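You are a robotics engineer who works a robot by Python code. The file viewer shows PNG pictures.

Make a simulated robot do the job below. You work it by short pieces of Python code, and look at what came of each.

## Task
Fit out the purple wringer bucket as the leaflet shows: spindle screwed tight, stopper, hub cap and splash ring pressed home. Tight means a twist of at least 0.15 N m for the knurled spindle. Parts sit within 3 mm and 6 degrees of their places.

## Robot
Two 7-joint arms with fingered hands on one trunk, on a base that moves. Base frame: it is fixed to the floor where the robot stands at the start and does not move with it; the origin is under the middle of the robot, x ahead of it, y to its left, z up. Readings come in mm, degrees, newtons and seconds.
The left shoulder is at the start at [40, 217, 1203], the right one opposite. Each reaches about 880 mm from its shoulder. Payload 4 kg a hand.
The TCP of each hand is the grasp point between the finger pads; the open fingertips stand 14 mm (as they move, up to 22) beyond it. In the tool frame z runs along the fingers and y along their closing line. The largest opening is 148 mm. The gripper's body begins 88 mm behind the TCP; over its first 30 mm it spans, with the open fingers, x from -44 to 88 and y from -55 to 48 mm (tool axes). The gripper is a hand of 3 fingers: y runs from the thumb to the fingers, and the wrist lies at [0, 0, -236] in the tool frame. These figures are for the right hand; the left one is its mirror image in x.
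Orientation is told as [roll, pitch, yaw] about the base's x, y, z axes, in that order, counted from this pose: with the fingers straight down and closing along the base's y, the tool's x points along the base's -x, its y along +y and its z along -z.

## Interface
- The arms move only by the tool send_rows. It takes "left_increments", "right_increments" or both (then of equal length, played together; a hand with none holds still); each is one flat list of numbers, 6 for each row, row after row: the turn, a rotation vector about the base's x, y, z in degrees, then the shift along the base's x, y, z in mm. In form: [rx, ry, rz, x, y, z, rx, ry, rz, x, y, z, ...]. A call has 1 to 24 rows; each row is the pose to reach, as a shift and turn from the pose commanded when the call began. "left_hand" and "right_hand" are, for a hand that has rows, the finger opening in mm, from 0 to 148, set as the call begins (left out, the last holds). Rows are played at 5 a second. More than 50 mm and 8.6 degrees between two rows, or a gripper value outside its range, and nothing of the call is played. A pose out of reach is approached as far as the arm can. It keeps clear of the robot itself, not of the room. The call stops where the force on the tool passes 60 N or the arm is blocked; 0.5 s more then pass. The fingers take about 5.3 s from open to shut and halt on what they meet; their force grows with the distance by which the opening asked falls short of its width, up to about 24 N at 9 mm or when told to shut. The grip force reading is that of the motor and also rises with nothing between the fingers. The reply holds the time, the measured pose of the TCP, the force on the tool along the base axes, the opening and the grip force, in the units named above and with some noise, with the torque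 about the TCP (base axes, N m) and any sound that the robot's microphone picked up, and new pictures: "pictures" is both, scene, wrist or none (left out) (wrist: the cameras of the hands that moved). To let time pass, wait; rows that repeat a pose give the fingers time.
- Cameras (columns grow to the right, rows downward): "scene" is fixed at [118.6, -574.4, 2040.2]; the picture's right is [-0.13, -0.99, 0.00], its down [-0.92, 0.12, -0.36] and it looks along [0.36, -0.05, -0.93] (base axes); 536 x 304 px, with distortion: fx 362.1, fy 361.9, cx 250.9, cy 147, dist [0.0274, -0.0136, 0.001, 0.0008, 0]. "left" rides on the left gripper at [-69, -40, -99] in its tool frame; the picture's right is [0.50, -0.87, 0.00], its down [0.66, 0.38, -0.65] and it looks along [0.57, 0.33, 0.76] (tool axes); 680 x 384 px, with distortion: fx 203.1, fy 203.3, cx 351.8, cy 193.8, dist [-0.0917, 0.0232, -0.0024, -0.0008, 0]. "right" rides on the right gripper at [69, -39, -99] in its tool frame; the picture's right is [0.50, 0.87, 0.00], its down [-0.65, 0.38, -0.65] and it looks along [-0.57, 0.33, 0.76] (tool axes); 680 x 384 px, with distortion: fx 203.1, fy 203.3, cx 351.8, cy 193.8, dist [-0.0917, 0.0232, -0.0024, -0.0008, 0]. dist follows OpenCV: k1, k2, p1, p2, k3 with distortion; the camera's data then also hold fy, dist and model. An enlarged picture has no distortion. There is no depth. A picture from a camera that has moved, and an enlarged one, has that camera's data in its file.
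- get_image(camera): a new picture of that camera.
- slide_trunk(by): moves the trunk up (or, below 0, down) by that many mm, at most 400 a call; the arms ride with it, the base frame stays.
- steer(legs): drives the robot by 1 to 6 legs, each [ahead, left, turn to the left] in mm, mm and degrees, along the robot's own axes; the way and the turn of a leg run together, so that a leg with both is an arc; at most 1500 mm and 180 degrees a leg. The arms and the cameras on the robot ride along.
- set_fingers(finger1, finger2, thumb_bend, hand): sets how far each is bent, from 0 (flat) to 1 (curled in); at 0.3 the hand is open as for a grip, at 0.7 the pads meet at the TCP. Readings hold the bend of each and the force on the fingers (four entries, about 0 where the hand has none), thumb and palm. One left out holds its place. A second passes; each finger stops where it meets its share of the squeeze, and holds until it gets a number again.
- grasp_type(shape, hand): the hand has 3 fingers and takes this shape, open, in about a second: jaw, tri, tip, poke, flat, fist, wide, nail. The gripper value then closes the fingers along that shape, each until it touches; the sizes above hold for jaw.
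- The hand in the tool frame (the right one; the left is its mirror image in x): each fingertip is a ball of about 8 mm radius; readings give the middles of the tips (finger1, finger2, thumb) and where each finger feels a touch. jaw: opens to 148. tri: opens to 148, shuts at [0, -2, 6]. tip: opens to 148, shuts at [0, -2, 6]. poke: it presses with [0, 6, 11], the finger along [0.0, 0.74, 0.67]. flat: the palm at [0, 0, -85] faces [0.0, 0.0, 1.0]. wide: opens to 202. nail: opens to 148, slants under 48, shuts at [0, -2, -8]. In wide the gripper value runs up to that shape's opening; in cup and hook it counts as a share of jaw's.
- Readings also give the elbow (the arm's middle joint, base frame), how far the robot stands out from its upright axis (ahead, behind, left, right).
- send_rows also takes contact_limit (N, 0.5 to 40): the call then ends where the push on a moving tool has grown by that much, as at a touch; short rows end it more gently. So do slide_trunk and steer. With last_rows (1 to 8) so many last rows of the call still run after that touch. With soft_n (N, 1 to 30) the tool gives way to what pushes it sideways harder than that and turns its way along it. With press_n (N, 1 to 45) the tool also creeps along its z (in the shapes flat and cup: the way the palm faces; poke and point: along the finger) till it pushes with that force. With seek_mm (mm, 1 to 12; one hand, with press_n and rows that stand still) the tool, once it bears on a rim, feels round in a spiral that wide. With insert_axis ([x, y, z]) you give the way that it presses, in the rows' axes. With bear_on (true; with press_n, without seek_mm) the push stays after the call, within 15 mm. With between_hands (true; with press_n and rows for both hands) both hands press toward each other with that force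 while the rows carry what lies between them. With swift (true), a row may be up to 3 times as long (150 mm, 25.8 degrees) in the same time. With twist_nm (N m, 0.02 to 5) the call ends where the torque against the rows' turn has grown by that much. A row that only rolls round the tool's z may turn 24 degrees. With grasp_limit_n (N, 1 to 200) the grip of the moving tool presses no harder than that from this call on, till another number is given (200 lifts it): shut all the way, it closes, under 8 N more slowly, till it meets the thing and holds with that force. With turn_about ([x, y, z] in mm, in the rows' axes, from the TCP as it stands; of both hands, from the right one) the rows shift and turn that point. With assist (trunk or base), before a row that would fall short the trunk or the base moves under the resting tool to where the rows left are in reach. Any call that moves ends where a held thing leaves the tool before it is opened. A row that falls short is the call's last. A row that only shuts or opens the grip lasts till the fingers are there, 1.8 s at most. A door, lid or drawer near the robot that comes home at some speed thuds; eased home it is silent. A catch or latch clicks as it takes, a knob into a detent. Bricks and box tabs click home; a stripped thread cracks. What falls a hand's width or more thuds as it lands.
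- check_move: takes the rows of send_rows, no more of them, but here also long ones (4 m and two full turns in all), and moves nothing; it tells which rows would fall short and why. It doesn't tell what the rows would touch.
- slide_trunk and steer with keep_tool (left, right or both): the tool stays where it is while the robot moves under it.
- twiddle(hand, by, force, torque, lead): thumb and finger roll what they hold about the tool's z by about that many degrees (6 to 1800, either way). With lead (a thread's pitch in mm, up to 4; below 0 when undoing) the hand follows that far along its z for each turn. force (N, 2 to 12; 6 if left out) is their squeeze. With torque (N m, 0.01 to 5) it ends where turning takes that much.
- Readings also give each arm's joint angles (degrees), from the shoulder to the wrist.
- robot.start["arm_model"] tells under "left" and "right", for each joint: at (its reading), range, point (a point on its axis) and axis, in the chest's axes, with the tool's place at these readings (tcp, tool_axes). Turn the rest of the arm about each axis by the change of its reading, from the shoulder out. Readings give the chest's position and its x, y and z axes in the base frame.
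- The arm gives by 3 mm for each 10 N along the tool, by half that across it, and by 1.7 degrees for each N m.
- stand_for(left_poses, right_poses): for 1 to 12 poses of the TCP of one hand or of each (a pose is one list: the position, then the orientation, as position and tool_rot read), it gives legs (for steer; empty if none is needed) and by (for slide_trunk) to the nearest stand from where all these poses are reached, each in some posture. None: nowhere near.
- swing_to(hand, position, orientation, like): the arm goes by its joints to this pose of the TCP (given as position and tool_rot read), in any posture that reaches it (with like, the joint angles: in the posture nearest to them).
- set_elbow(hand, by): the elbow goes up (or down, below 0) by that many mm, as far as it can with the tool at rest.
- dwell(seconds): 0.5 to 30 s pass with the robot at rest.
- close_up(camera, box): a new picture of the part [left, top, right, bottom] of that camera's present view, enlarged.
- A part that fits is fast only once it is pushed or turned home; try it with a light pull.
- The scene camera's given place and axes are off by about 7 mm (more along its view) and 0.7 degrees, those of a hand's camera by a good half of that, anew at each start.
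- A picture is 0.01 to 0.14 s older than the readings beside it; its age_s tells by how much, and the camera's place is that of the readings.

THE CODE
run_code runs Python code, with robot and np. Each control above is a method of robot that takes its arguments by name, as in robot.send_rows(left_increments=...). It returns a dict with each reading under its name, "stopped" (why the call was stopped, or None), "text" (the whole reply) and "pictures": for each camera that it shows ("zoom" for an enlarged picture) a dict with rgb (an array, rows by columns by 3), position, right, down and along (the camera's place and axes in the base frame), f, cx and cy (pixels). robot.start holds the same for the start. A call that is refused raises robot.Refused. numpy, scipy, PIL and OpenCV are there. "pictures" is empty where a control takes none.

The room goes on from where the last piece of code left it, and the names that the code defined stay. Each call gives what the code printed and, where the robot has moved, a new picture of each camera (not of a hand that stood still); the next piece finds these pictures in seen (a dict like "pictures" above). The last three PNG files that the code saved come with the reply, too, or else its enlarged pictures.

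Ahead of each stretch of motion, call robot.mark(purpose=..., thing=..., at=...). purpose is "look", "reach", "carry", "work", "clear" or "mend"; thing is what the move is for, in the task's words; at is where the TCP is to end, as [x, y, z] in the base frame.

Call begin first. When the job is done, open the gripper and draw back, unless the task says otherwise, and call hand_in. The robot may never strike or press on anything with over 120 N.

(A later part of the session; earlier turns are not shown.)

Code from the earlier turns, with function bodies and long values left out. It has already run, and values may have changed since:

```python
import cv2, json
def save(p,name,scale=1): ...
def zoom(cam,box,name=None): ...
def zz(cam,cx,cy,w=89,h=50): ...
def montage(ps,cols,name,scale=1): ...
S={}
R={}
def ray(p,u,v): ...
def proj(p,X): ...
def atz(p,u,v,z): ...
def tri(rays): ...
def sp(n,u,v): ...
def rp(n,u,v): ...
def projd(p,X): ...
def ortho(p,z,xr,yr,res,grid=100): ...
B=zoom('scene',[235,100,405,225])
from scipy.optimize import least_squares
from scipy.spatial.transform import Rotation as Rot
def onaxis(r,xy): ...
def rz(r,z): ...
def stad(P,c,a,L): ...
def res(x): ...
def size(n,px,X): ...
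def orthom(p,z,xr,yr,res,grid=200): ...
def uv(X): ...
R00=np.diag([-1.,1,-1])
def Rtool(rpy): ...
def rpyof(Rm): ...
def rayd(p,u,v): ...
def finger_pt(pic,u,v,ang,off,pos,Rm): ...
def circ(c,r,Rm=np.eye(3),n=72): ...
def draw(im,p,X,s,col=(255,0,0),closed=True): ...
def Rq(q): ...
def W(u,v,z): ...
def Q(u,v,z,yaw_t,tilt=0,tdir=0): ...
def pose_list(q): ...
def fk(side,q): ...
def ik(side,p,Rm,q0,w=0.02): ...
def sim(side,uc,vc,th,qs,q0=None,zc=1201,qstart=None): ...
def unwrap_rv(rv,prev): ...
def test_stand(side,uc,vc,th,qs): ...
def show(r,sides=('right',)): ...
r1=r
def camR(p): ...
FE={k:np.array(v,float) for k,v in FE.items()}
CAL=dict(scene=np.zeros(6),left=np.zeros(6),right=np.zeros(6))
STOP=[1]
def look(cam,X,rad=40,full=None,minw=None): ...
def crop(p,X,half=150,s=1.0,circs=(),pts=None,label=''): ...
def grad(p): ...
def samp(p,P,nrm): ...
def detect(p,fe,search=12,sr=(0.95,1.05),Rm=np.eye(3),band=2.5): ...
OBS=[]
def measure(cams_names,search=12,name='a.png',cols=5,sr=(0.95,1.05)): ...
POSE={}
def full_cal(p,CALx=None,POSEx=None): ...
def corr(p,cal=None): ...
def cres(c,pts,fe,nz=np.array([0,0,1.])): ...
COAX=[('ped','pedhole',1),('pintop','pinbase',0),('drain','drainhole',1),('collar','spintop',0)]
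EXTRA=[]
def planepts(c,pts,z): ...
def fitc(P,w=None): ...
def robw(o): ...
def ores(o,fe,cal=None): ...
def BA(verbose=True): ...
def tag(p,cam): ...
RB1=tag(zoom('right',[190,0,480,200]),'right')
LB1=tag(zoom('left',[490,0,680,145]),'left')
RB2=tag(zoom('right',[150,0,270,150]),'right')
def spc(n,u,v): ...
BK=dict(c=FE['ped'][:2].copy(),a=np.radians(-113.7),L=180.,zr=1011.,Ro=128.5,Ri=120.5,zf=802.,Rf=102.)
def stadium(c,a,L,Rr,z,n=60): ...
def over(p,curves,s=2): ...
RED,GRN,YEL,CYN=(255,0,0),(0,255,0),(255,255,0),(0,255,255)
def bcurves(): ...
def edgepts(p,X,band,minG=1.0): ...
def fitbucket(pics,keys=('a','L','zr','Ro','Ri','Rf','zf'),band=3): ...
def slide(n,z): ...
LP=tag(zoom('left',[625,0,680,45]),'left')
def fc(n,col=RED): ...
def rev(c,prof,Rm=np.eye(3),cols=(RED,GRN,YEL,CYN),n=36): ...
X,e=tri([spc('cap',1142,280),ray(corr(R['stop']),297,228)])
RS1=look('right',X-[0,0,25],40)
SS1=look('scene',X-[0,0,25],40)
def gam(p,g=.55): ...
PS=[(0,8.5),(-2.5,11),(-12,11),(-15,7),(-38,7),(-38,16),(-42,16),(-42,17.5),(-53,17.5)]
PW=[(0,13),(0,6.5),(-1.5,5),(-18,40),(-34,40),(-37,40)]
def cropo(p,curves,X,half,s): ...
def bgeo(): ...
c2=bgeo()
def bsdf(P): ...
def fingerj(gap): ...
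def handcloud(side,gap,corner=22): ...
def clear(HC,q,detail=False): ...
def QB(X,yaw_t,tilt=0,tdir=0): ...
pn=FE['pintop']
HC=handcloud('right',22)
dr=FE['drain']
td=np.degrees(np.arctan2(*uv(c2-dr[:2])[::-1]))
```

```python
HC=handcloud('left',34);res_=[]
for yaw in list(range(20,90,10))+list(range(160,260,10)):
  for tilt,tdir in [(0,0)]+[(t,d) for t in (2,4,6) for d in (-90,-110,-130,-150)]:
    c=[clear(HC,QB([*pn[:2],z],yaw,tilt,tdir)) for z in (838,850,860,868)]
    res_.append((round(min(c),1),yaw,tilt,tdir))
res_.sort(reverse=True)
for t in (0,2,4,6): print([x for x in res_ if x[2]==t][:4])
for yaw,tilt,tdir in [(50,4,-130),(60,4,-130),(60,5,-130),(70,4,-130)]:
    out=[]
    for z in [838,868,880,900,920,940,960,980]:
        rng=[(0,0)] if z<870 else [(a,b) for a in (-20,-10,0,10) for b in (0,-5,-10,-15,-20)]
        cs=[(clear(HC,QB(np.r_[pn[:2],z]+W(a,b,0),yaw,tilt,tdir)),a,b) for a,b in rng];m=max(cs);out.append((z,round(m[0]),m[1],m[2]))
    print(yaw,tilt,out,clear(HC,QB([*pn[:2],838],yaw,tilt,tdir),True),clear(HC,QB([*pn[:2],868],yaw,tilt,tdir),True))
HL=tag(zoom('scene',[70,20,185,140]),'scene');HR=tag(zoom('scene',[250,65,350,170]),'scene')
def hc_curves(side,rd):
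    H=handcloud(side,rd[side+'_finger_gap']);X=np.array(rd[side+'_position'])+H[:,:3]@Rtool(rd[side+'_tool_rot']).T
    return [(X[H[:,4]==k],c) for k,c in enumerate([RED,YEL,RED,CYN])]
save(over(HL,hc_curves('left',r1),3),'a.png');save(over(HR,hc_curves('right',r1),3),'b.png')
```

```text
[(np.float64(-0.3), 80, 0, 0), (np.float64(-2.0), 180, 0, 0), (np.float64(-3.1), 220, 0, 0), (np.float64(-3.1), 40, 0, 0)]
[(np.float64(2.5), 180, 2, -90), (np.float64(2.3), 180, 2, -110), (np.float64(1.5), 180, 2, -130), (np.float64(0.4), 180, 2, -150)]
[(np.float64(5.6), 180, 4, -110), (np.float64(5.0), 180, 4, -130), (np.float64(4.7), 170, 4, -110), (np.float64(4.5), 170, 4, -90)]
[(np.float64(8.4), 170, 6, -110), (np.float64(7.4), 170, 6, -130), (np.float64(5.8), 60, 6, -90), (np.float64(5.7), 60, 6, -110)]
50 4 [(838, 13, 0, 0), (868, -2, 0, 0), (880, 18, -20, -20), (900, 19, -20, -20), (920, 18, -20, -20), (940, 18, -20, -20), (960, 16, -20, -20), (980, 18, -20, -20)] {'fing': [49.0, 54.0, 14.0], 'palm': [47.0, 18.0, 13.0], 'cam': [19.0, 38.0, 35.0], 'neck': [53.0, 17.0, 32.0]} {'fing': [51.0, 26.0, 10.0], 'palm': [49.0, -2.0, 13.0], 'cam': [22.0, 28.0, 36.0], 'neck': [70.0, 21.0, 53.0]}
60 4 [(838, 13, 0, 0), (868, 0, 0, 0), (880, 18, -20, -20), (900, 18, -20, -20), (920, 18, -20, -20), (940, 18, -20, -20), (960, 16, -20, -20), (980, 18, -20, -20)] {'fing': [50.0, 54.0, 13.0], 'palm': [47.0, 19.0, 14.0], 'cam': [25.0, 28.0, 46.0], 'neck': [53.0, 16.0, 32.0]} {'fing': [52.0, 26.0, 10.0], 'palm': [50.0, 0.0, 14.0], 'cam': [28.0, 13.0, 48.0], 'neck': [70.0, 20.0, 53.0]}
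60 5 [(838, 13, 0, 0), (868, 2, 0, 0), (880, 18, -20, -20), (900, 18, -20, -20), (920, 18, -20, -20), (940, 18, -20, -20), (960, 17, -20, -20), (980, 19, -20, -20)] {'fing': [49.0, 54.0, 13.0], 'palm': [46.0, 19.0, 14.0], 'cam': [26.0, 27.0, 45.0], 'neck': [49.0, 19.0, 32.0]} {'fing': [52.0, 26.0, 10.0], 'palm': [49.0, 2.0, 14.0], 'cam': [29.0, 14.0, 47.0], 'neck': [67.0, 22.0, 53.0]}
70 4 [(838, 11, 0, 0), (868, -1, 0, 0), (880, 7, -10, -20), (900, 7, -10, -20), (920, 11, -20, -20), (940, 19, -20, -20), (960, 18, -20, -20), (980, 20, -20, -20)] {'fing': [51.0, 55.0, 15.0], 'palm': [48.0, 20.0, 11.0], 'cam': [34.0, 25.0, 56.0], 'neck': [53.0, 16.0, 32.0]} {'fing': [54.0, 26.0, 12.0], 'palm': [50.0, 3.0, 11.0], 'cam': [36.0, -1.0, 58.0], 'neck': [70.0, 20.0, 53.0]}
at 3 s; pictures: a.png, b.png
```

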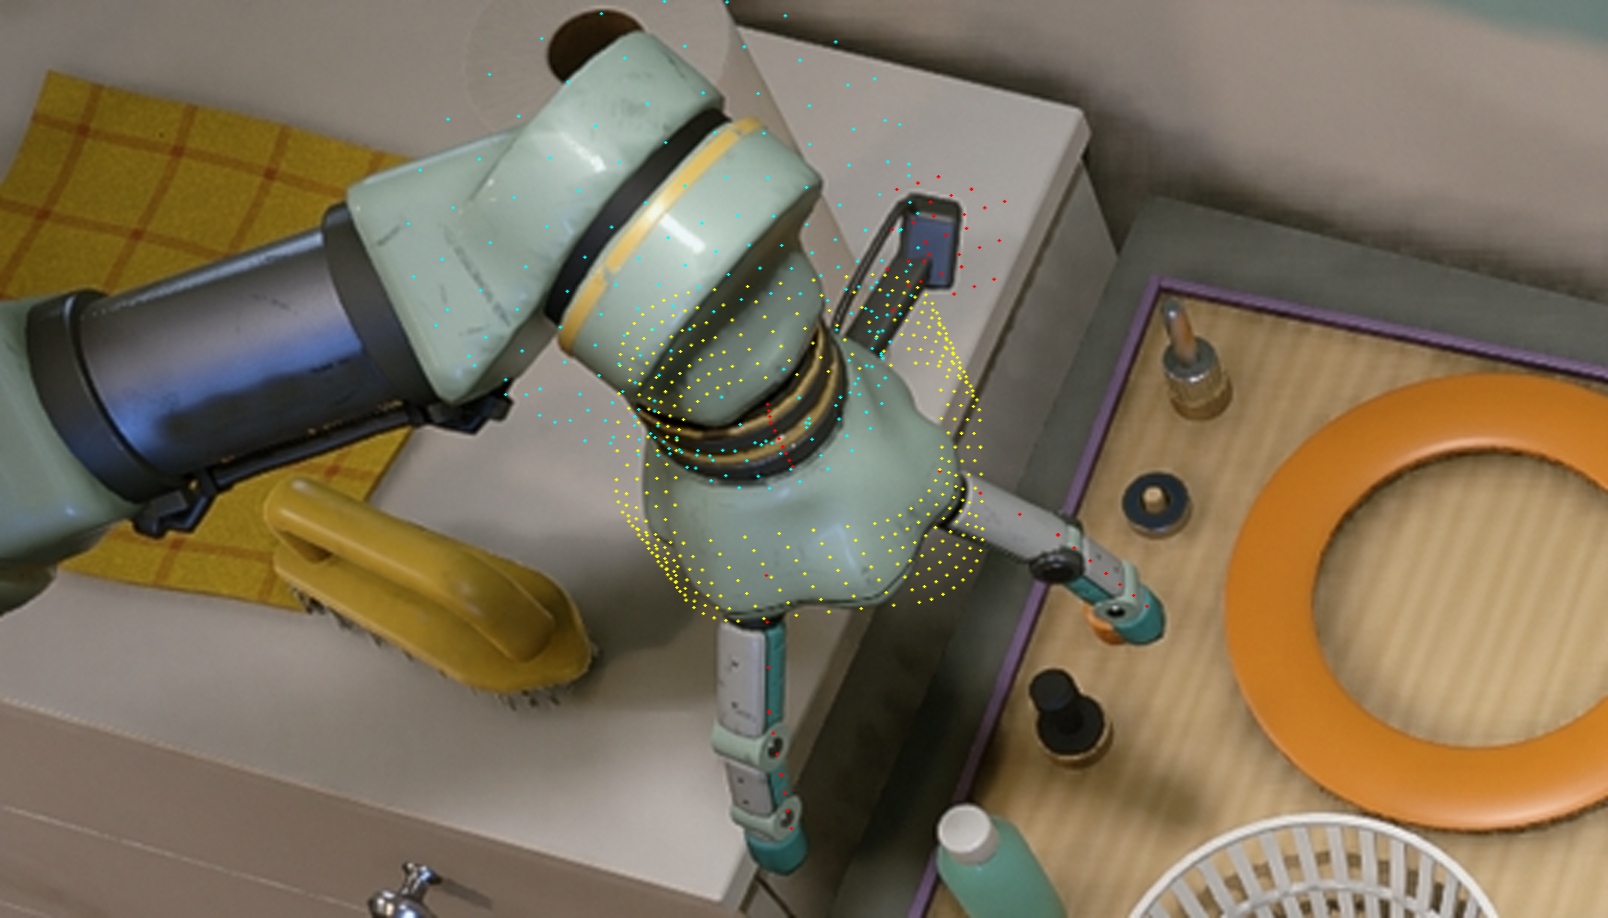

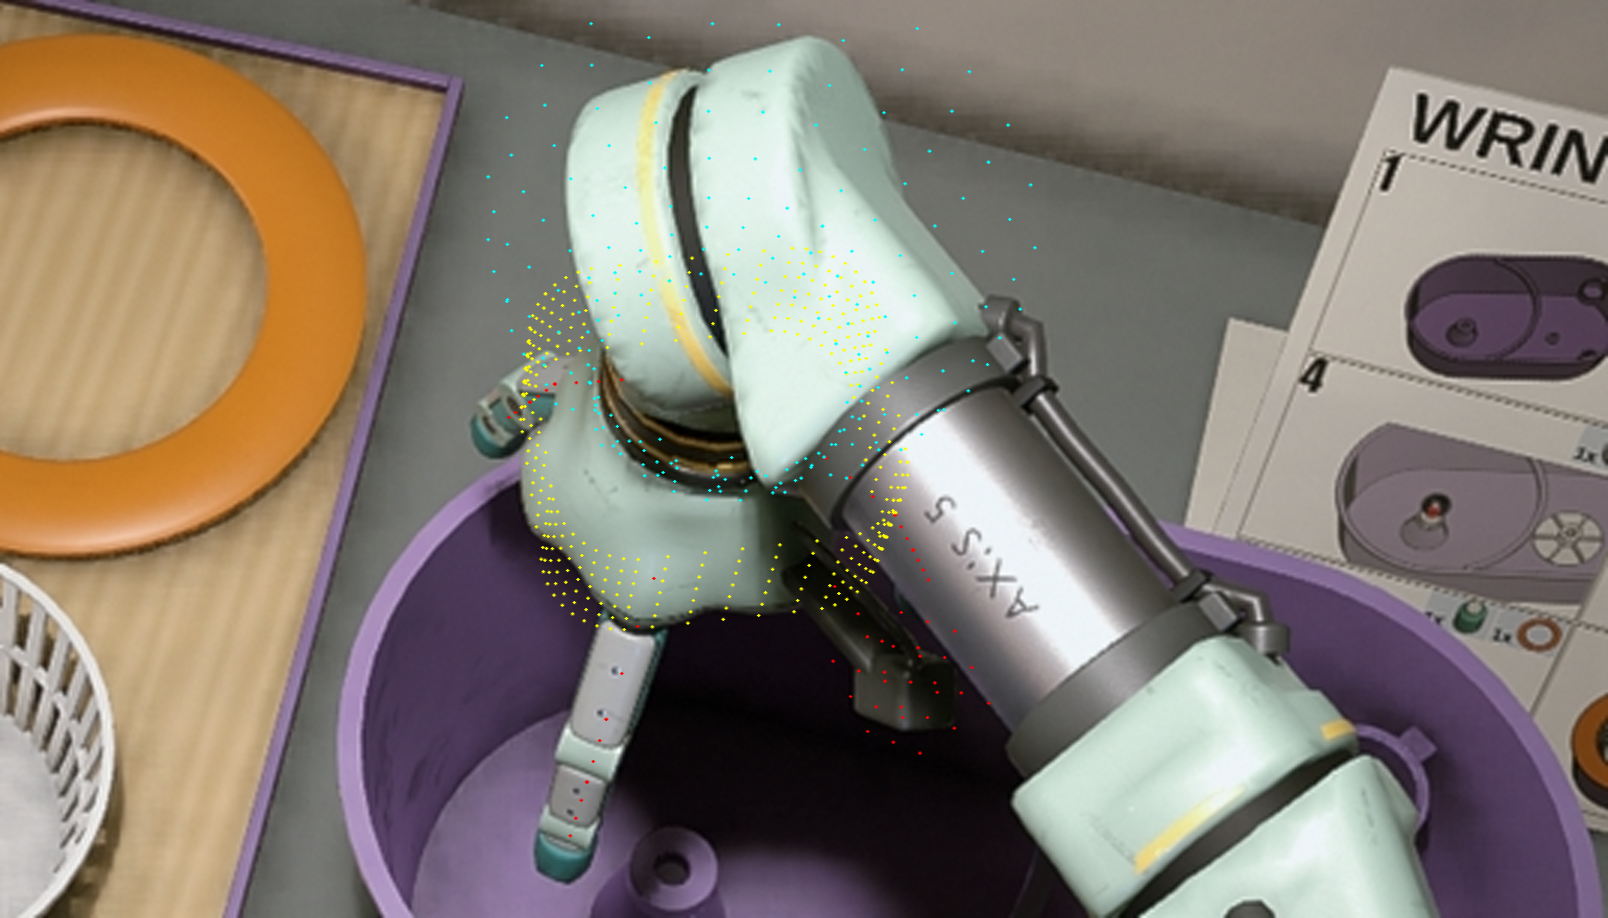

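```python
LAST=[r1];LOG=[]
CMD={'left':np.array([604.0,-337.2,1177.5,0.,0,0]),'right':np.array([488.5,-709,1128.,0,0,0])}
def q_from(pos,Rm,yaw_ref):
    up=-Rm[:,2];ang=np.degrees(np.arccos(np.clip(up[2],-1,1)));h=np.linalg.norm(up[:2]);l=up[:2]/h*ang if h>1e-9 else np.zeros(2)
    Rz=Rot.from_rotvec([-l[1],l[0],0],degrees=True).as_matrix().T@Rm@R00.T
    y=np.degrees(np.arctan2(Rz[1,0],Rz[0,0]));y+=360*np.round((yaw_ref-y)/360)
    return np.array([*pos,y,*l])
def meas(side='left',r=None):
    r=LAST[0] if r is None else r
    return q_from(r[side+'_position'],Rtool(r[side+'_tool_rot']),CMD[side][3])
MOUNT={'left':(np.array([-69,-39.8,-99.]),Rot.from_euler('ZXZ',[120,40.8,180],degrees=True).as_matrix()),'right':(np.array([69,-39.5,-99.]),Rot.from_euler('ZXZ',[-120,40.8,180],degrees=True).as_matrix())}
def toolpose(p):
    t,Rm=MOUNT[p['cam']];Rt=Rot.from_matrix(camR(p)).as_matrix()@Rm.T;return p['position']-Rt@t,Rt
def steplen(a,b): d=b-a;return max(np.linalg.norm(d[:3]),5.8*np.linalg.norm(d[3:]))
def path(q0,wps,step=42,blend=60,acc=14,nmin=2):
    P=[np.array(q0,float)]+[np.array(w,float) for w in wps];D=[P[0]]
    bl=blend if np.ndim(blend) else [blend]*len(P)
    for i in range(1,len(P)-1):
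        la,lb=steplen(P[i-1],P[i]),steplen(P[i],P[i+1])
        a=P[i]+(P[i-1]-P[i])*min(.5,bl[i-1]/max(la,1e-6));b=P[i]+(P[i+1]-P[i])*min(.5,bl[i-1]/max(lb,1e-6))
        D+=[(1-t)**2*a+2*t*(1-t)*P[i]+t*t*b for t in np.linspace(0,1,12)]
    D.append(P[-1]);D=np.array(D);s=np.r_[0,np.cumsum([steplen(a,b)+1e-9 for a,b in zip(D,D[1:])])]
    for n in range(nmin,200):
        k=np.arange(n);v=np.minimum(step,acc*np.minimum(k+1,n-k-.3))
        if v.sum()>=s[-1]: break
    t=np.cumsum(v)/v.sum()*s[-1]
    return np.stack([np.interp(t,s,D[:,j]) for j in range(6)],1)
def rows_of(q0,qs):
    out=[];prev=np.zeros(3);Ra=Rq(q0)
    for q in qs:
        prev=unwrap_rv(Rot.from_matrix(Rq(q)@Ra.T).as_rotvec(degrees=True),prev);out+=list(prev)+list(q[:3]-q0[:3])
    return [round(float(x),3) for x in out]
def after(r,side,quiet=False):
    LAST[0]=r;STOP[0]+=1;LOG.append((side,CMD[side].copy(),{k:v for k,v in r.items() if k!='pictures'}))
    if not quiet: show(r,(side,));print('  meas-cmd',meas(side)-CMD[side])
def play(qs,gap=None,side='left',quiet=False,**kw):
    a={side+'_increments':rows_of(CMD[side],qs)}
    if gap is not None: a[side+'_hand']=gap
    r=robot.send_rows(**a,**kw);CMD[side]=np.array(qs[-1],float)
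    if r['stopped'] or 'press_n' in kw: CMD[side]=meas(side,r)
    after(r,side,quiet);return r
def go(wps,gap=None,side='left',step=42,blend=60,acc=14,nmin=2,hold=0,**kw):
    qs=path(CMD[side],wps,step,blend,acc,nmin);qs=np.vstack([qs]+[qs[-1:]]*hold);assert len(qs)<=24,len(qs)
    return play(qs,gap,side,**kw)
def chk(wps,side='left'): return robot.check_move(**{side+'_increments':rows_of(CMD[side],wps)})['text'].split('\n')[0]
for s_ in ('left','right'):
    p=tag(robot.get_image(camera=s_)['pictures'][s_],s_);qc=q_from(*toolpose(p),0);print(qc,meas(s_));CMD[s_]=(qc+meas(s_))/2
wh=FE['wheel']
wp=[QB(wh[:3]+[0,0,150],135,3,-20),QB(wh[:3]+[0,0,95],145,4,-20)]
print(chk(wp+[QB(wh[:3]+[0,0,-3],145,4,-20)]),len(path(CMD['left'],wp)))
```

```text
[ 603.19 -337.12 1178.29    0.06    0.27   -0.38] [ 604.7 -336.8 1177.4    0.1    0.2   -0.3]
[ 488.6  -709.33 1127.28    0.06    0.27   -0.29] [ 488.  -708.2 1128.2   -0.1    0.2   -0.3]
every row is in reach 20
at 3 s; pictures: scene
```

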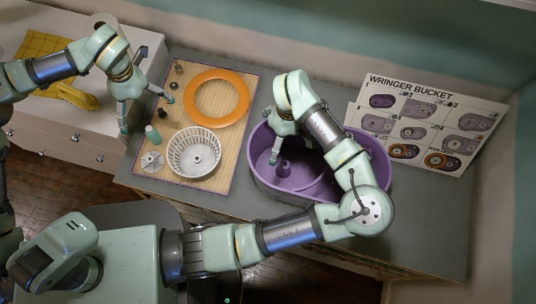

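```python
def mark(p,t,X): robot.mark(purpose=p,thing=t,at=[round(float(x),1) for x in X[:3]])
mark('reach','rinse wheel',wh[:3]+[0,0,-3])
r=go(wp,gap=44)
def campose(side='left'):
    p=tag(robot.get_image(camera=side)['pictures'][side],side);qc=q_from(*toolpose(p),CMD[side][3]);print('cam-cmd',qc-CMD[side]);return qc
campose()
measure([('left',['wheel','hub','bottle'])],search=6)
```

```text
t 7.7 stopped: None
left pos [564.9, -267.1, 934.0] rot [0.8, -4.1, 121.3] F [-0.2, -0.9, -0.4] T [0.01, 0.02, -0.04]
  gap 44.9 grip 0.1 ff [0.0, 0.0, 0.1, 0.0, 0.0, 0.1] tips [[-25.6, 15.1, 6.6], [26.2, 15.3, 6.1], [0.0, -30.2, 5.1]]
  j [86.0, 10.8, -90.6, 104.3, -128.5, 112.9, 87.7] elbow [557.5, 1.1, 1175.3]
  extra {"left joints allow a turn about the tool's z of": [270.0, -110.0]}
  meas-cmd [-2.67  3.28  1.07  0.03 -0.08 -0.32]
cam-cmd [-0.47  3.47  3.07  0.02 -0.13 -0.31]
at 8 s; pictures: scene, left, a.png
```

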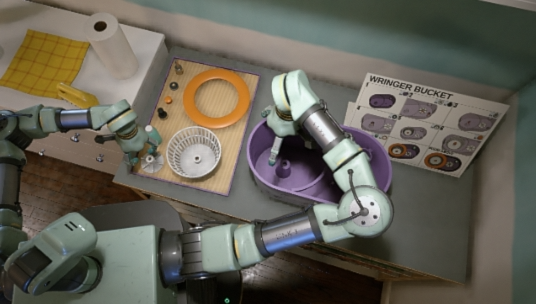

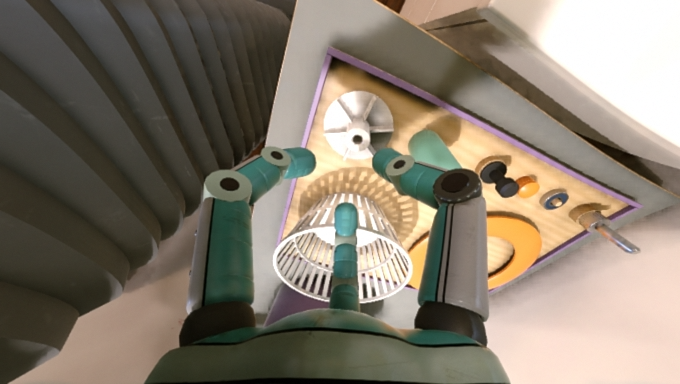

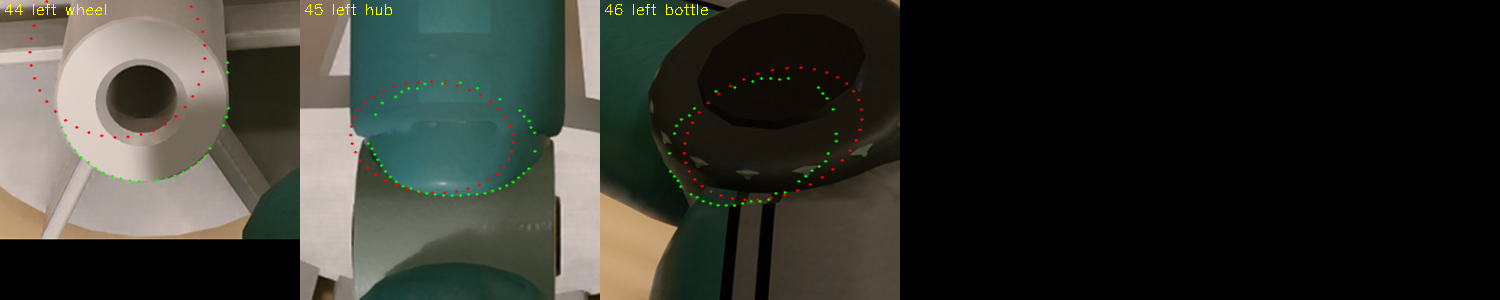

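```python
OBS[45]['ok']=OBS[46]['ok']=OBS[44]['ok']=False
SIGP=np.array([.7,.7,.7,.1,.1,.1])
FE['wheelhole']=np.r_[FE['wheel'][:3],6.5];FE['wheeldisc']=np.r_[FE['wheel'][:3]-[0,0,34],41.3]
COAX+=[('wheel','wheelhole',1),('wheel','wheeldisc',0)]
def detect(p,fe,search=12,sr=(0.95,1.05),Rm=np.eye(3),band=2.5):
    c=corr(p);q=proj(c,circ(fe[:3],fe[3],Rm,60));m=q.mean(0)
    t=np.roll(q,-1,0)-np.roll(q,1,0);nrm=np.c_[t[:,1],-t[:,0]];nrm/=np.linalg.norm(nrm,axis=1)[:,None]
    ppm=p['f']/((fe[:3]-c['position'])@c['along']);Sx=int(search*ppm)+1;stp=max(1,int(np.ceil(Sx/70)))
    g=np.arange(-Sx,Sx+1,stp);D=np.stack(np.meshgrid(g,g),-1).reshape(-1,1,2);best=(-1,)
    rp_=fe[3]*ppm
    for s in np.linspace(sr[0],sr[1],max(1,int((sr[1]-sr[0])*rp_/1.5)+2)):
        P=m+(q-m)*s+D;sc_=np.sqrt(np.minimum(samp(p,P,nrm),6)).mean(1);i=sc_.argmax()
        if sc_[i]>best[0]: best=(sc_[i],P[i])
    q=best[1];ts=np.arange(-band,band+.01,.2)
    G=samp(p,q[None]+ts[:,None,None]*nrm[None],nrm);i=G.argmax(0);gm=G.max(0)
    ok=(i>0)&(i<len(ts)-1)&(gm>min(1.2,0.3*np.median(gm)))
    return (q+ts[i][:,None]*nrm)[ok]
measure([('left',['wheel','wheeldisc','bear','collar','cap']),(OBS[35]['p'],['wheeldisc']),(OBS[14]['p'],['wheeldisc']),(R['wheel'],['wheeldisc'])],search=11,sr=(.95,1.03),cols=4)
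```

```text
at 8 s; pictures: a.png
```

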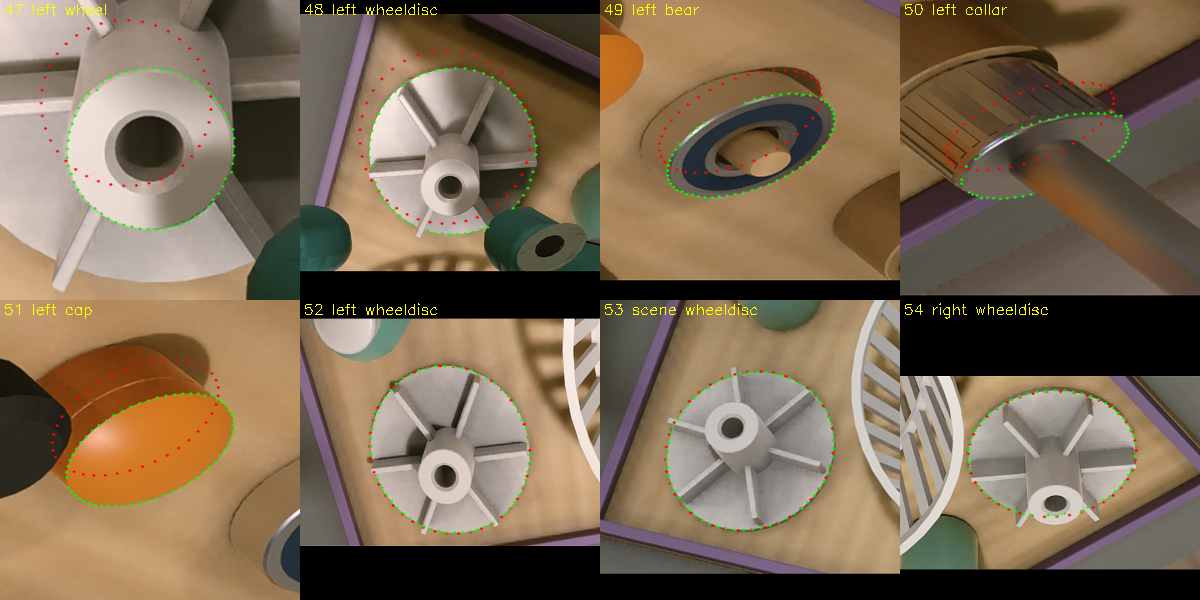

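```python
FE['pedbase']=np.r_[FE['ped'][:2],802,27.2];COAX.append(('ped','pedbase',0))
EXTRA[:]=[([('ped',2,1),('pinbase',2,-1)],71,1.5),([('ped',2,1),('drain',2,-1)],60,2),([('ped',2,1),('hold',2,-1)],-93,6)]
BA()
print(POSE)
FL=tag(zoom('left',[180,110,510,330]),'left');pt,Rt=toolpose(FL);cF=corr(FL,CAL['left'])
def overT(p,curves,s=2):
    pt,Rt=toolpose(p);pp=dict(p);pp['stop']=None
    return over(pp,[(pt+np.atleast_2d(X)@Rt.T,c) for X,c in curves],s)
def ball(c,r,cam):
    v=np.array(c)-cam;v/=np.linalg.norm(v);a=np.cross(v,[0,0,1]);a/=np.linalg.norm(a);return circ(c,r,np.c_[a,np.cross(v,a),v],30)
tips=[[30.2*np.cos(a),30.2*np.sin(a),6] for a in np.radians([150,30,-90])]
save(overT(gam(FL,.7),[(ball(t,8,MOUNT['left'][0]),RED) for t in tips]+[(np.array([[0,0,z] for z in range(-80,120,10)]),YEL)]),'a.png')
```

```text
bear [ 870.7  -363.29  812.74   16.7 ] sd [1.91 1.28 3.29] uv [943.29  17.33]
bottle [ 653.45 -289.97  912.9    11.6 ] sd [1.2  1.02 2.88] uv [714.89  -2.86]
cap [ 809.75 -340.59  819.78   13.42] sd [1.6  1.16 3.17] uv [878.36  13.61]
collar [ 935.89 -387.75  836.82   13.48] sd [2.3  1.42 3.33] uv [1012.81   21.13]
drain [ 345.95 -936.    816.85   16.69] sd [2.09 2.31 5.35] uv [ 692.99 -718.01]
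drainhole [ 345.95 -935.98  816.74   10.52] sd [2.09 2.31 5.38] uv [ 692.99 -717.99]
hold [ 453.8  -965.05  969.83   20.99] sd [2.79 3.22 7.74] uv [ 803.42 -701.25]
hub [ 558.45 -433.4   826.17   13.78] sd [0.95 0.95 2.82] uv [ 685.56 -172.38]
ped [ 483.23 -731.26  876.85   16.85] sd [1.64 1.57 4.98] uv [ 736.4  -475.35]
pedhole [ 483.18 -731.27  876.64    6.77] sd [1.65 1.57 4.98] uv [ 736.36 -475.38]
pinbase [ 412.93 -888.79  805.85   11.34] sd [1.98 2.1  5.19] uv [ 735.35 -647.85]
pintop [ 412.94 -888.78  832.51    3.43] sd [1.98 2.1  5.27] uv [ 735.36 -647.84]
wheel [ 571.4  -272.55  839.74   12.89] sd [0.86 0.9  2.82] uv [632.76 -19.89]
wheeldisc [ 571.38 -272.55  804.92   40.93] sd [0.86 0.9  2.93] uv [632.74 -19.9 ]
scene [-0.69  3.12  8.96 -0.09 -0.32 -0.72] [4.35 4.49 4.65 0.2  0.2  0.17]
left [ 2.81 -2.37 -3.4   0.   -0.06  0.27] [1.16 1.9  2.33 0.22 0.18 0.19]
right [-2.18  2.99  3.37 -0.26  0.23 -0.1 ] [1.51 2.17 2.23 0.19 0.15 0.17]
pose rms [0.13 0.24 0.24 0.01 0.03 0.02] bad []
{('left', 1): array([ 0.22,  0.2 , -0.21, -0.01,  0.04, -0.01]), ('right', 0): array([-0.11,  0.28,  0.35, -0.01,  0.01, -0.02]), ('right', 1): array([-0.01, -0.12, -0.24, -0.02,  0.01,  0.01]), ('left', 2): array([-0.07, -0.32,  0.11,  0.01, -0.04,  0.03])}
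at 8 s; pictures: a.png
```

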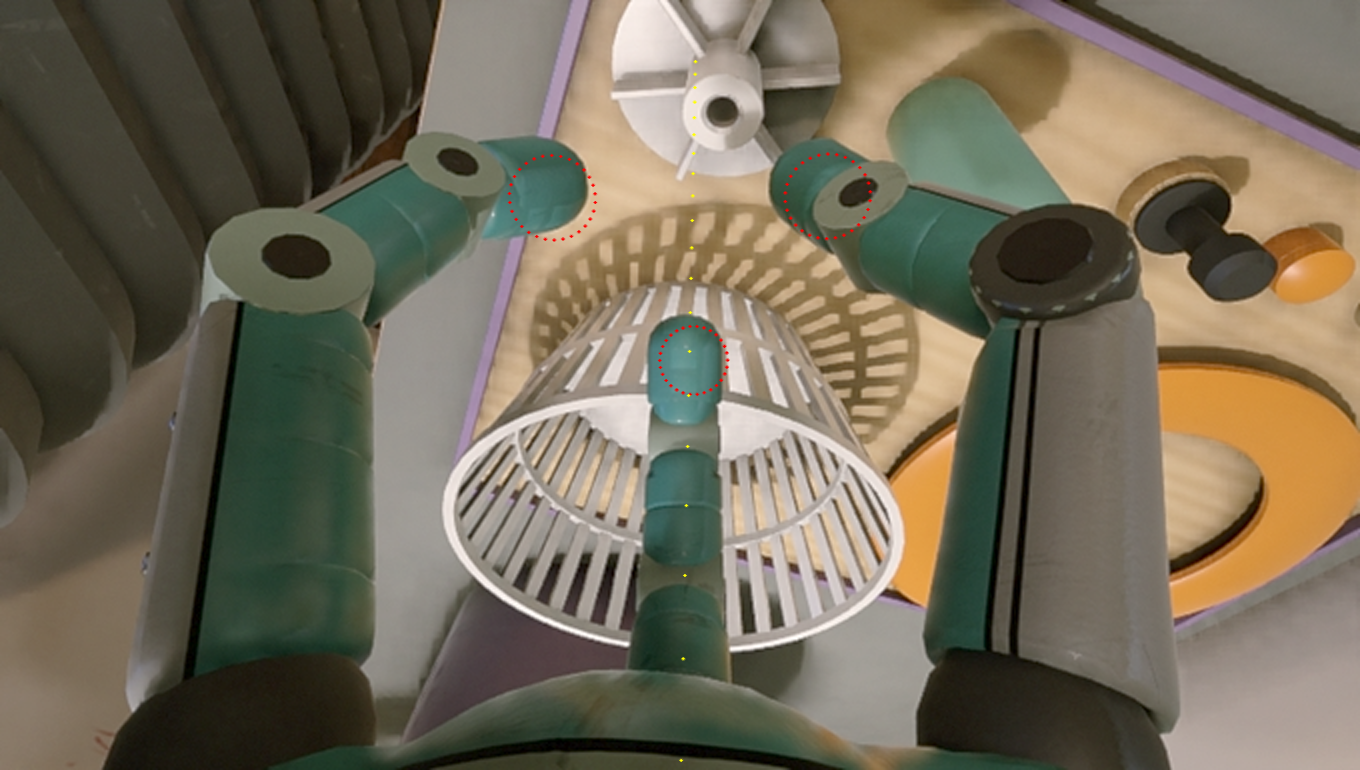

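```python
import inspect
CALP=[('left',0,4.2,.7),('left',1,-.5,1.5)]
def BA(verbose=True):
    obs=[o for o in OBS if o['ok']];names=sorted({o['n'] for o in obs});cams=list(CAL)
    for o in obs:
        if 'w' not in o: robw(o)
    keys=sorted({(o['p']['cam'],o['p']['stop']) for o in obs if o['p']['cam']!='scene'})
    x0=np.concatenate([FE[n] for n in names]+[CAL[c] for c in cams]+[POSE.get(k,np.zeros(6)) for k in keys])
    fi={n:4*i for i,n in enumerate(names)};ci={c:4*len(names)+6*i for i,c in enumerate(cams)};ki={k:4*len(names)+18+6*i for i,k in enumerate(keys)}
    sig=dict(scene=np.array([7,7,12,.6,.6,.6]),left=np.array([3,3,4,.35,.35,.35]),right=np.array([3,3,4,.35,.35,.35]))
    x=x0.copy();n=len(x)
    for it in range(6):
        H=np.zeros((n,n));g=np.zeros(n)
        for o in obs:
            p=o['p'];k=(p['cam'],p['stop']);a=fi[o['n']];b=ci[p['cam']]
            y=np.r_[x[a:a+4],x[b:b+6]+(x[ki[k]:ki[k]+6] if k in ki else 0)]
            fun=lambda y:ores(o,y[:4],y[4:])
            r0=fun(y)
            if it in(0,2) : o['J']=np.stack([(fun(y+1e-3*e)-r0)/1e-3 for e in np.eye(10)],1)
            J=o['J']
            dist=np.linalg.norm(y[:3]-p['position']);s=(0.1+dist/7000)*o.get('s',1)*np.array([1,1,1.5])
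            w=1/s**2/(1+(r0/(3*s if it>1 else 500))**2);idx=list(range(a,a+4))+list(range(b,b+6))
            if k in ki: idx+=list(range(ki[k],ki[k]+6));J=np.c_[J,J[:,4:]]
            H[np.ix_(idx,idx)]+=J.T@(J*w[:,None]);g[idx]+=J.T@(w*r0);o['rms']=float(abs(r0/s).max());o['r0']=r0
        def lin(idx,co,val,s):
            co=np.array(co,float)/s;rr=co@x[idx]-val/s;H[np.ix_(idx,idx)]+=np.outer(co,co);g[idx]+=co*rr
        for c in cams:
            for j in range(6): lin([ci[c]+j],[1],0,sig[c][j])
        for c,j,v,s in CALP: lin([ci[c]+j],[1],v,s)
        for k in keys:
            for j in range(6): lin([ki[k]+j],[1],0,SIGP[j])
        for m in names:
            for j in range(4): lin([fi[m]+j],[1],x0[fi[m]+j],[300,300,60,30][j])
        for a,b,zs in COAX:
            if a in fi and b in fi:
                for j in range(2+zs): lin([fi[a]+j,fi[b]+j],[1,-1],0,.15 if j<2 else .6)
        for terms,val,s in EXTRA:
            if all(t[0] in fi for t in terms): lin([fi[t[0]]+t[1] for t in terms],[t[2] for t in terms],val,s)
        x-=np.linalg.solve(H,g)
    sd=np.sqrt(np.diag(np.linalg.inv(H)))
    for m in names:
        FE[m]=x[fi[m]:fi[m]+4].copy()
        if verbose is True or (verbose and m in verbose): print(m,FE[m],'sd',sd[fi[m]:fi[m]+3],'uv',uv(FE[m]))
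    for c in cams: CAL[c]=x[ci[c]:ci[c]+6].copy()
    print('left',CAL['left'],sd[ci['left']:ci['left']+6])
    for k in keys: POSE[k]=x[ki[k]:ki[k]+6].copy()
    print('pose rms',np.sqrt(np.mean([POSE[k]**2 for k in keys],0)),'now',POSE.get(('left',STOP[0])),'bad',[(i,o['r0'].round(1)) for i,o in enumerate(OBS) if o['ok'] and o['rms']>2.5])
SIGP=np.array([.4,.4,.4,.06,.06,.06])
BA(['wheel','ped','pintop'])
def fpt(p,u,v,ang,off):
    pt,Rt=toolpose(p);return np.round(finger_pt(corr(p,CAL['left']),u,v,np.radians(ang),off,pt,Rt),1)
print('f1 knee',fpt(FL,296/2,256/2,150,10),'dip',fpt(FL,456/2,161/2,150,9),'thumb knee',fpt(FL,1046/2,250/2,-90,12),'dip',fpt(FL,858/2,191/2,-90,9))
print('f1 knee outer',fpt(FL,208/2,256/2,150,9),'thumb outer',fpt(FL,1140/2,260/2,-90,10))
def sync(side='left'): CMD[side]=campose(side)
sync();wh=FE['wheel'].copy()
r=go([QB(wh[:3]+[0,0,40],145,4,-20),QB(wh[:3]+[0,0,-3.5],145,4,-20)],step=25,acc=10,blend=25)
campose()
measure([('left',['wheel','wheeldisc'])],search=4,sr=(.95,1.03),cols=2)
```

```text
ped [ 484.28 -731.41  877.15   16.88] sd [1.34 1.18 4.51] uv [ 737.42 -475.06]
pintop [ 414.01 -888.91  832.85    3.43] sd [1.61 1.6  4.87] uv [ 736.39 -647.54]
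wheel [ 572.08 -272.67  840.92   12.9 ] sd [0.49 0.63 2.15] uv [633.43 -19.73]
left [ 3.77 -1.41 -4.52  0.06 -0.14  0.22] [0.57 1.16 2.11 0.2  0.12 0.17]
pose rms [0.07 0.12 0.14 0.   0.01 0.02] now [-0.11 -0.13  0.07  0.   -0.02  0.02] bad []
f1 knee [ 56.4 -41.3] dip [46.5 -9.4] thumb knee [ 55.8 -42.5] dip [ 37.9 -11.8]
f1 knee outer [ 63.7 -44.8] thumb outer [ 63.3 -47. ]
cam-cmd [-0.47  3.47  3.07  0.02 -0.13 -0.31]
t 9.3 stopped: None
left pos [570.3, -273.3, 835.7] rot [1.3, -3.8, 121.2] F [-1.3, 0.3, 0.4] T [0.01, 0.01, -0.03]
  gap 45.0 grip 0.1 ff [0.0, 0.1, 0.1, 0.1, 0.0, 0.0] tips [[-25.6, 15.1, 6.6], [26.2, 15.3, 6.1], [0.0, -30.2, 5.1]]
  j [76.0, 9.5, -96.1, 98.0, -135.0, 104.4, 88.2] elbow [548.6, -8.8, 1109.3]
  extra {"left joints allow a turn about the tool's z of": [270.0, -100.0]}
  meas-cmd [-1.78 -0.63 -1.72 -0.06  0.19  0.19]
cam-cmd [-0.72 -0.39  0.13 -0.04  0.02  0.11]
at 9 s; pictures: scene, left, a.png
```

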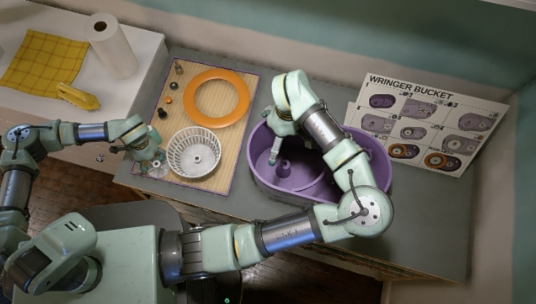

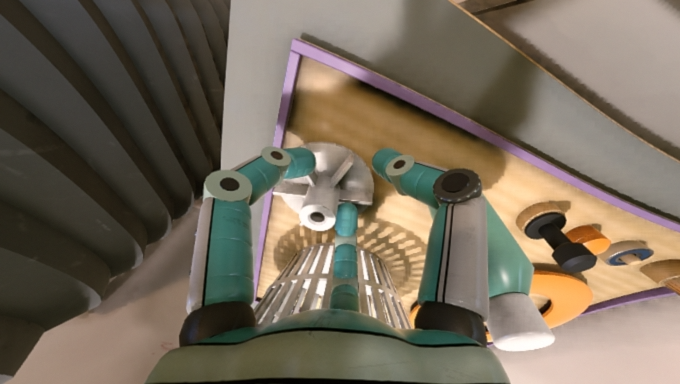

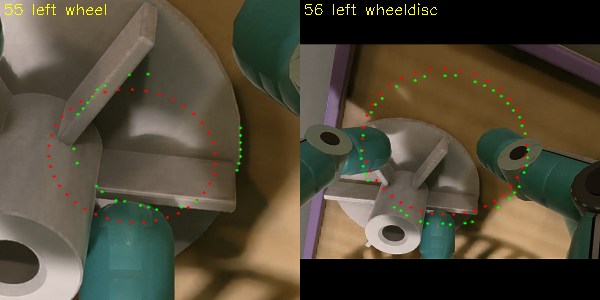

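```python
OBS[55]['ok']=OBS[56]['ok']=False
a=tag(zoom('scene',[120,115,200,185]),'scene');b=tag(zoom('left',[180,100,680,384]),'left');c=look('right',FE['bottle'],100)
cv=[fc(n) for n in ['wheel','wheeldisc','bottle','bear','cap','collar','hub']]
save(over(a,cv,2.5),'a.png');save(over(b,cv,2),'b.png');save(over(c,cv,2),'c.png')
print(r['text'])
```

```text
clock: 9.3
left_position: [570.3, -273.3, 835.7]
left_tool_rot: [1.3, -3.8, 121.2]
left_contact_force: [-1.3, 0.3, 0.4]
left_torque: [0.01, 0.01, -0.03]
left_finger_gap: 45.0
left_gripper_force: 0.1
left_shape: jaw
left_bend: [0.58, 0.58, 0.58]
left_finger forces: [0.0, 0.1, 0.1, 0.1, 0.0, 0.0]
left_fingertips: [[-25.6, 15.1, 6.6], [26.2, 15.3, 6.1], [0.0, -30.2, 5.1]]
left_joint angles: [76.0, 9.5, -96.1, 98.0, -135.0, 104.4, 88.2]
left_elbow: [548.6, -8.8, 1109.3]
right_position: [486.1, -706.9, 1129.4]
right_tool_rot: [0.1, 0.1, 0.0]
right_contact_force: [-0.1, -0.8, 0.8]
right_torque: [0.0, -0.02, -0.05]
right_finger_gap: 148.0
right_gripper_force: 0.1
right_shape: jaw
right_bend: [0.3, 0.3, 0.3]
right_finger forces: [0.0, 0.0, 0.0, 0.0, 0.1, 0.0]
right_fingertips: [[70.3, 41.1, 6.5], [-71.5, 40.5, 6.1], [-0.4, -82.1, 6.2]]
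right_joint angles: [2.6, 113.7, 8.6, 115.0, -98.8, 109.0, 81.2]
right_elbow: [220.2, -806.9, 1351.2]
left joints allow a turn about the tool's z of: [270.0, -100.0]
trunk travel left (down, up): [-374.0, 132.0]
robot x, y, heading: [158.4, -252.3, 0.1]
stands out: [486.0, 276.0, 300.0, 630.0]
chest position: [161.9, -257.6, 1202.7]
chest axes: [[1.0, 0.0021, -0.0036], [-0.0021, 1.0, 0.002], [0.0036, -0.002, 1.0]]
at 9 s; pictures: a.png, b.png, c.png
```

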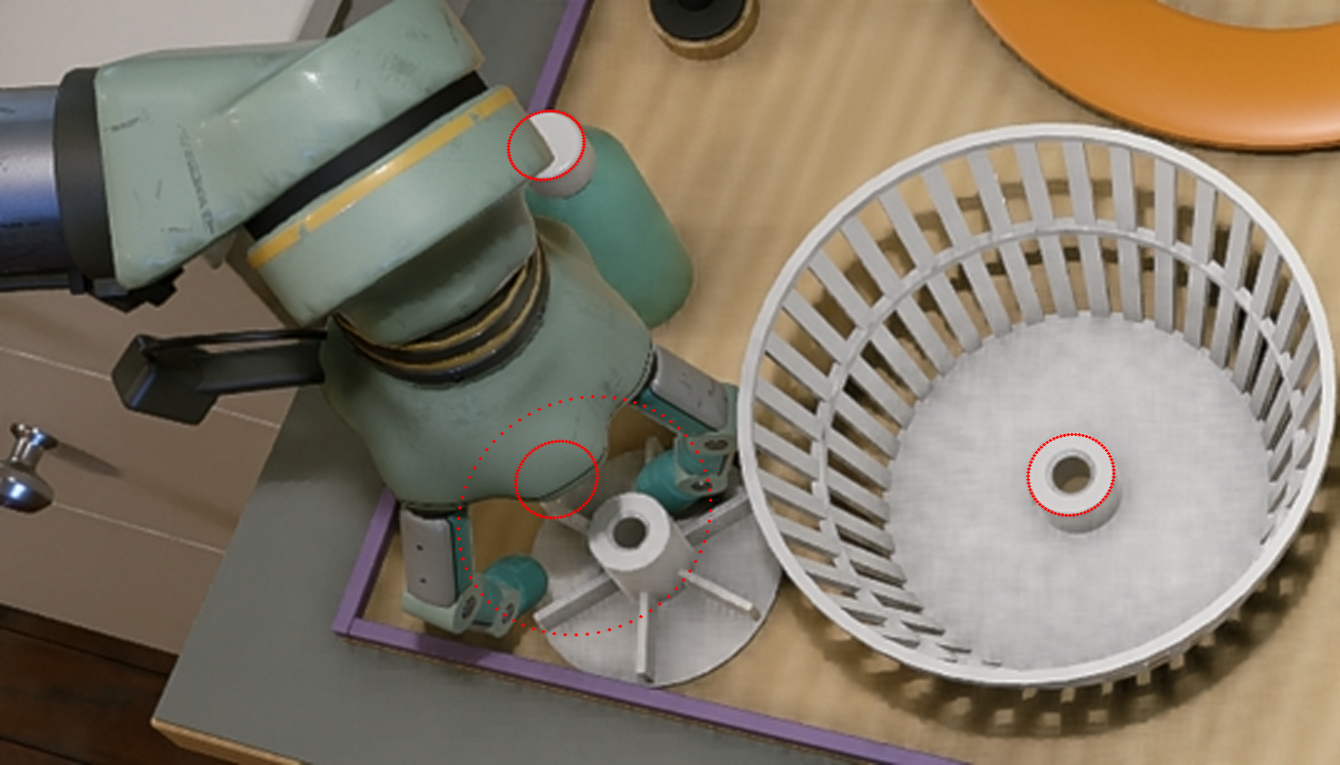

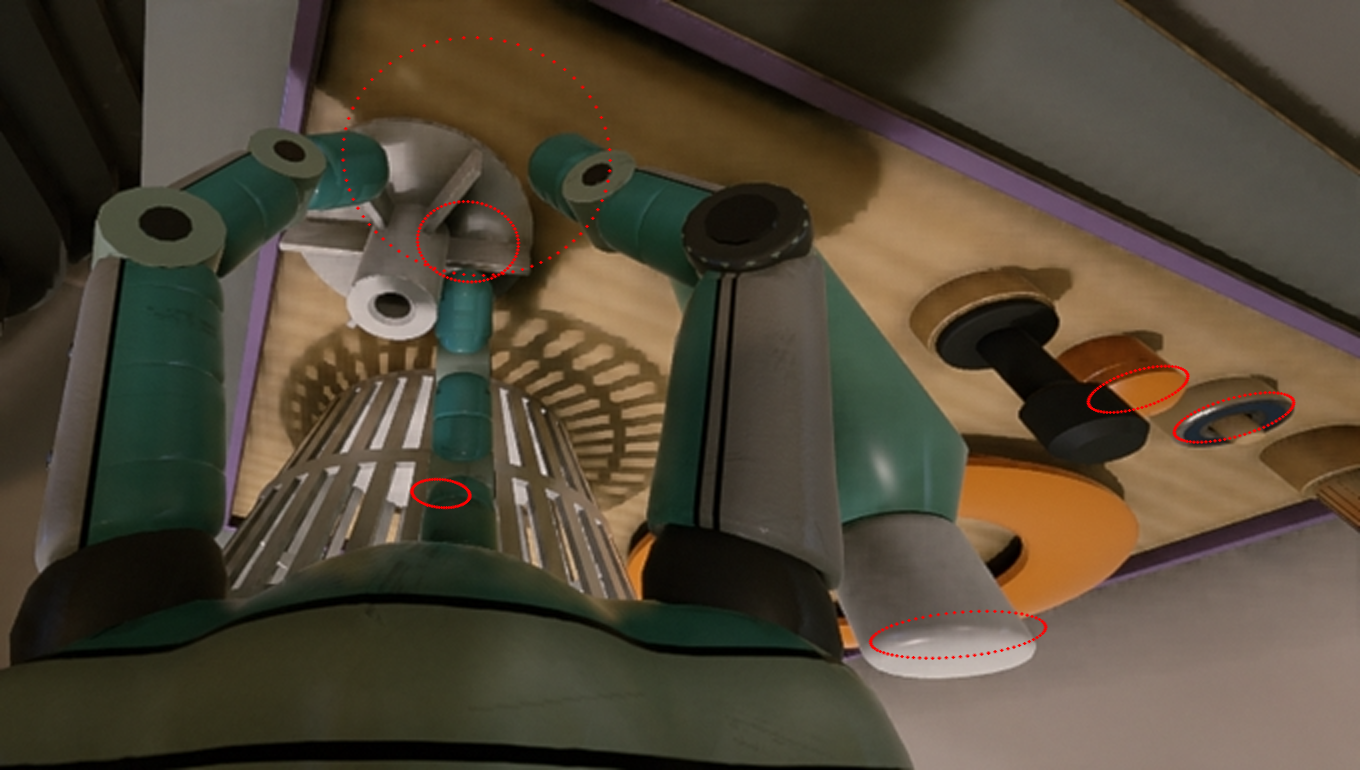

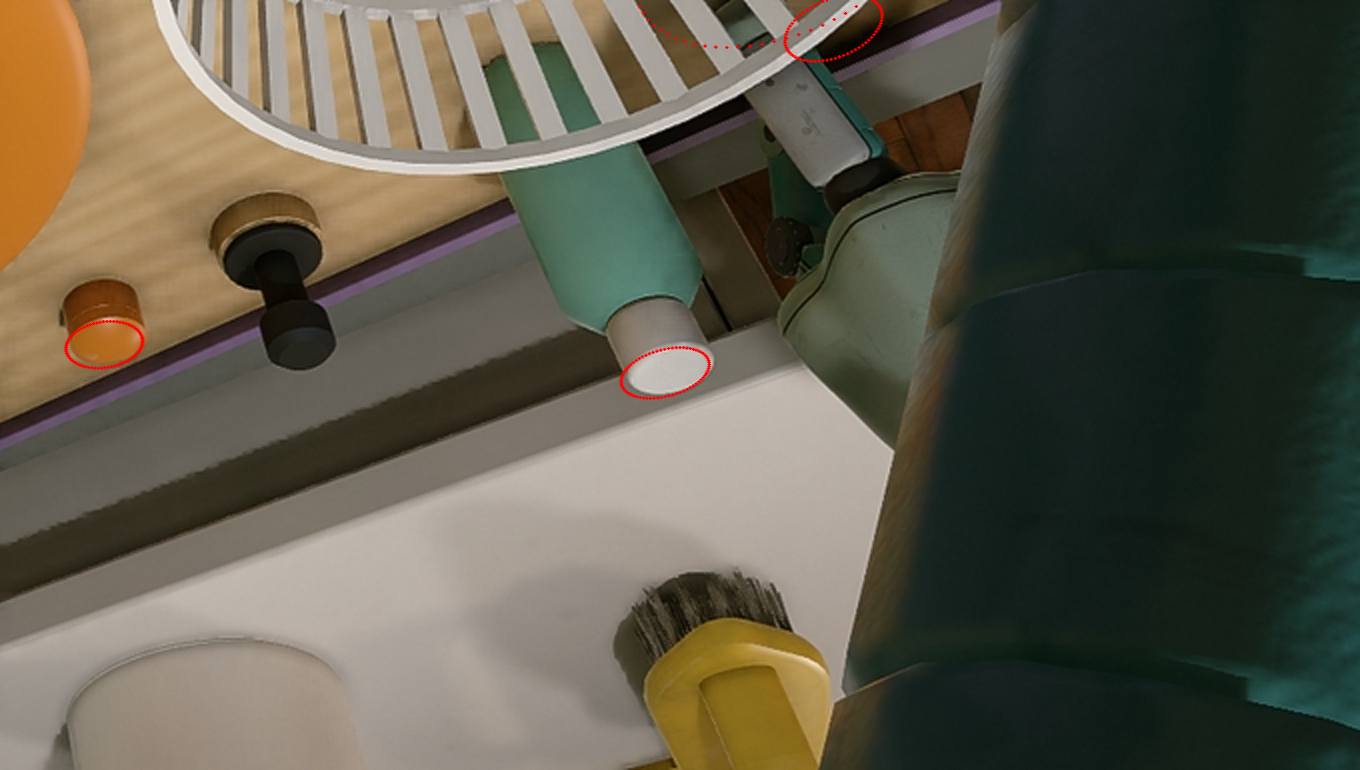

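```python
SA,LB=a,b
X,e=tri([ray(corr(SA),629/2.5-.3,531/2.5-.3),ray(corr(LB),392/2,305/2)]);print(X,e)
FE['wheel2']=np.r_[X,12.9];FE['wheeldisc2']=np.r_[X-[0,0,34.8],40.9]
def measure(cams_names,search=12,name='a.png',cols=5,sr=(0.95,1.05),size=300):
    ims=[]
    for cam,names in cams_names:
        for n in names:
            if isinstance(cam,dict): p=cam
            else: p=look(cam,FE[n],FE[n][3]+search+8)
            if p is None: print('not seen',cam,n);continue
            pts=detect(p,FE[n],search,sr)
            if len(pts)<10: print('no edge',n);continue
            c=corr(p);o,d=ray(c,*pts.mean(0));X=o+d*np.linalg.norm(FE[n][:3]-o)
            half=max(50,np.ptp(pts,axis=0).max()*0.8)
            OBS.append(dict(p=p,n=n,pts=pts,ok=True));ims.append(cv2.resize(crop(gam(p,.7),X,half,size/2/half,[FE[n]],pts,f"{len(OBS)-1} {p['cam']} {n}"),(size,size)))
    montage(ims,min(cols,len(ims)),name)
measure([('left',['wheel2','wheeldisc2','cap','bear']),('scene',['wheel2','wheeldisc2','hub'])],search=6,sr=(.97,1.04),cols=4,size=400)
# rib height from the earlier pictures
for (u,v),(u2,v2) in [((1178,538),(168,592))]: pass
pS=OBS[48]['p'];save(over(pS,rev(FE['wheel'],[(0,13),(-18,40),(-20,40),(-22,40)]),2),'b.png')
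```

```text
[ 551.23 -295.35  841.87] [0.2293740996062212, 0.22937409960624291]
at 9 s; pictures: a.png, b.png
```

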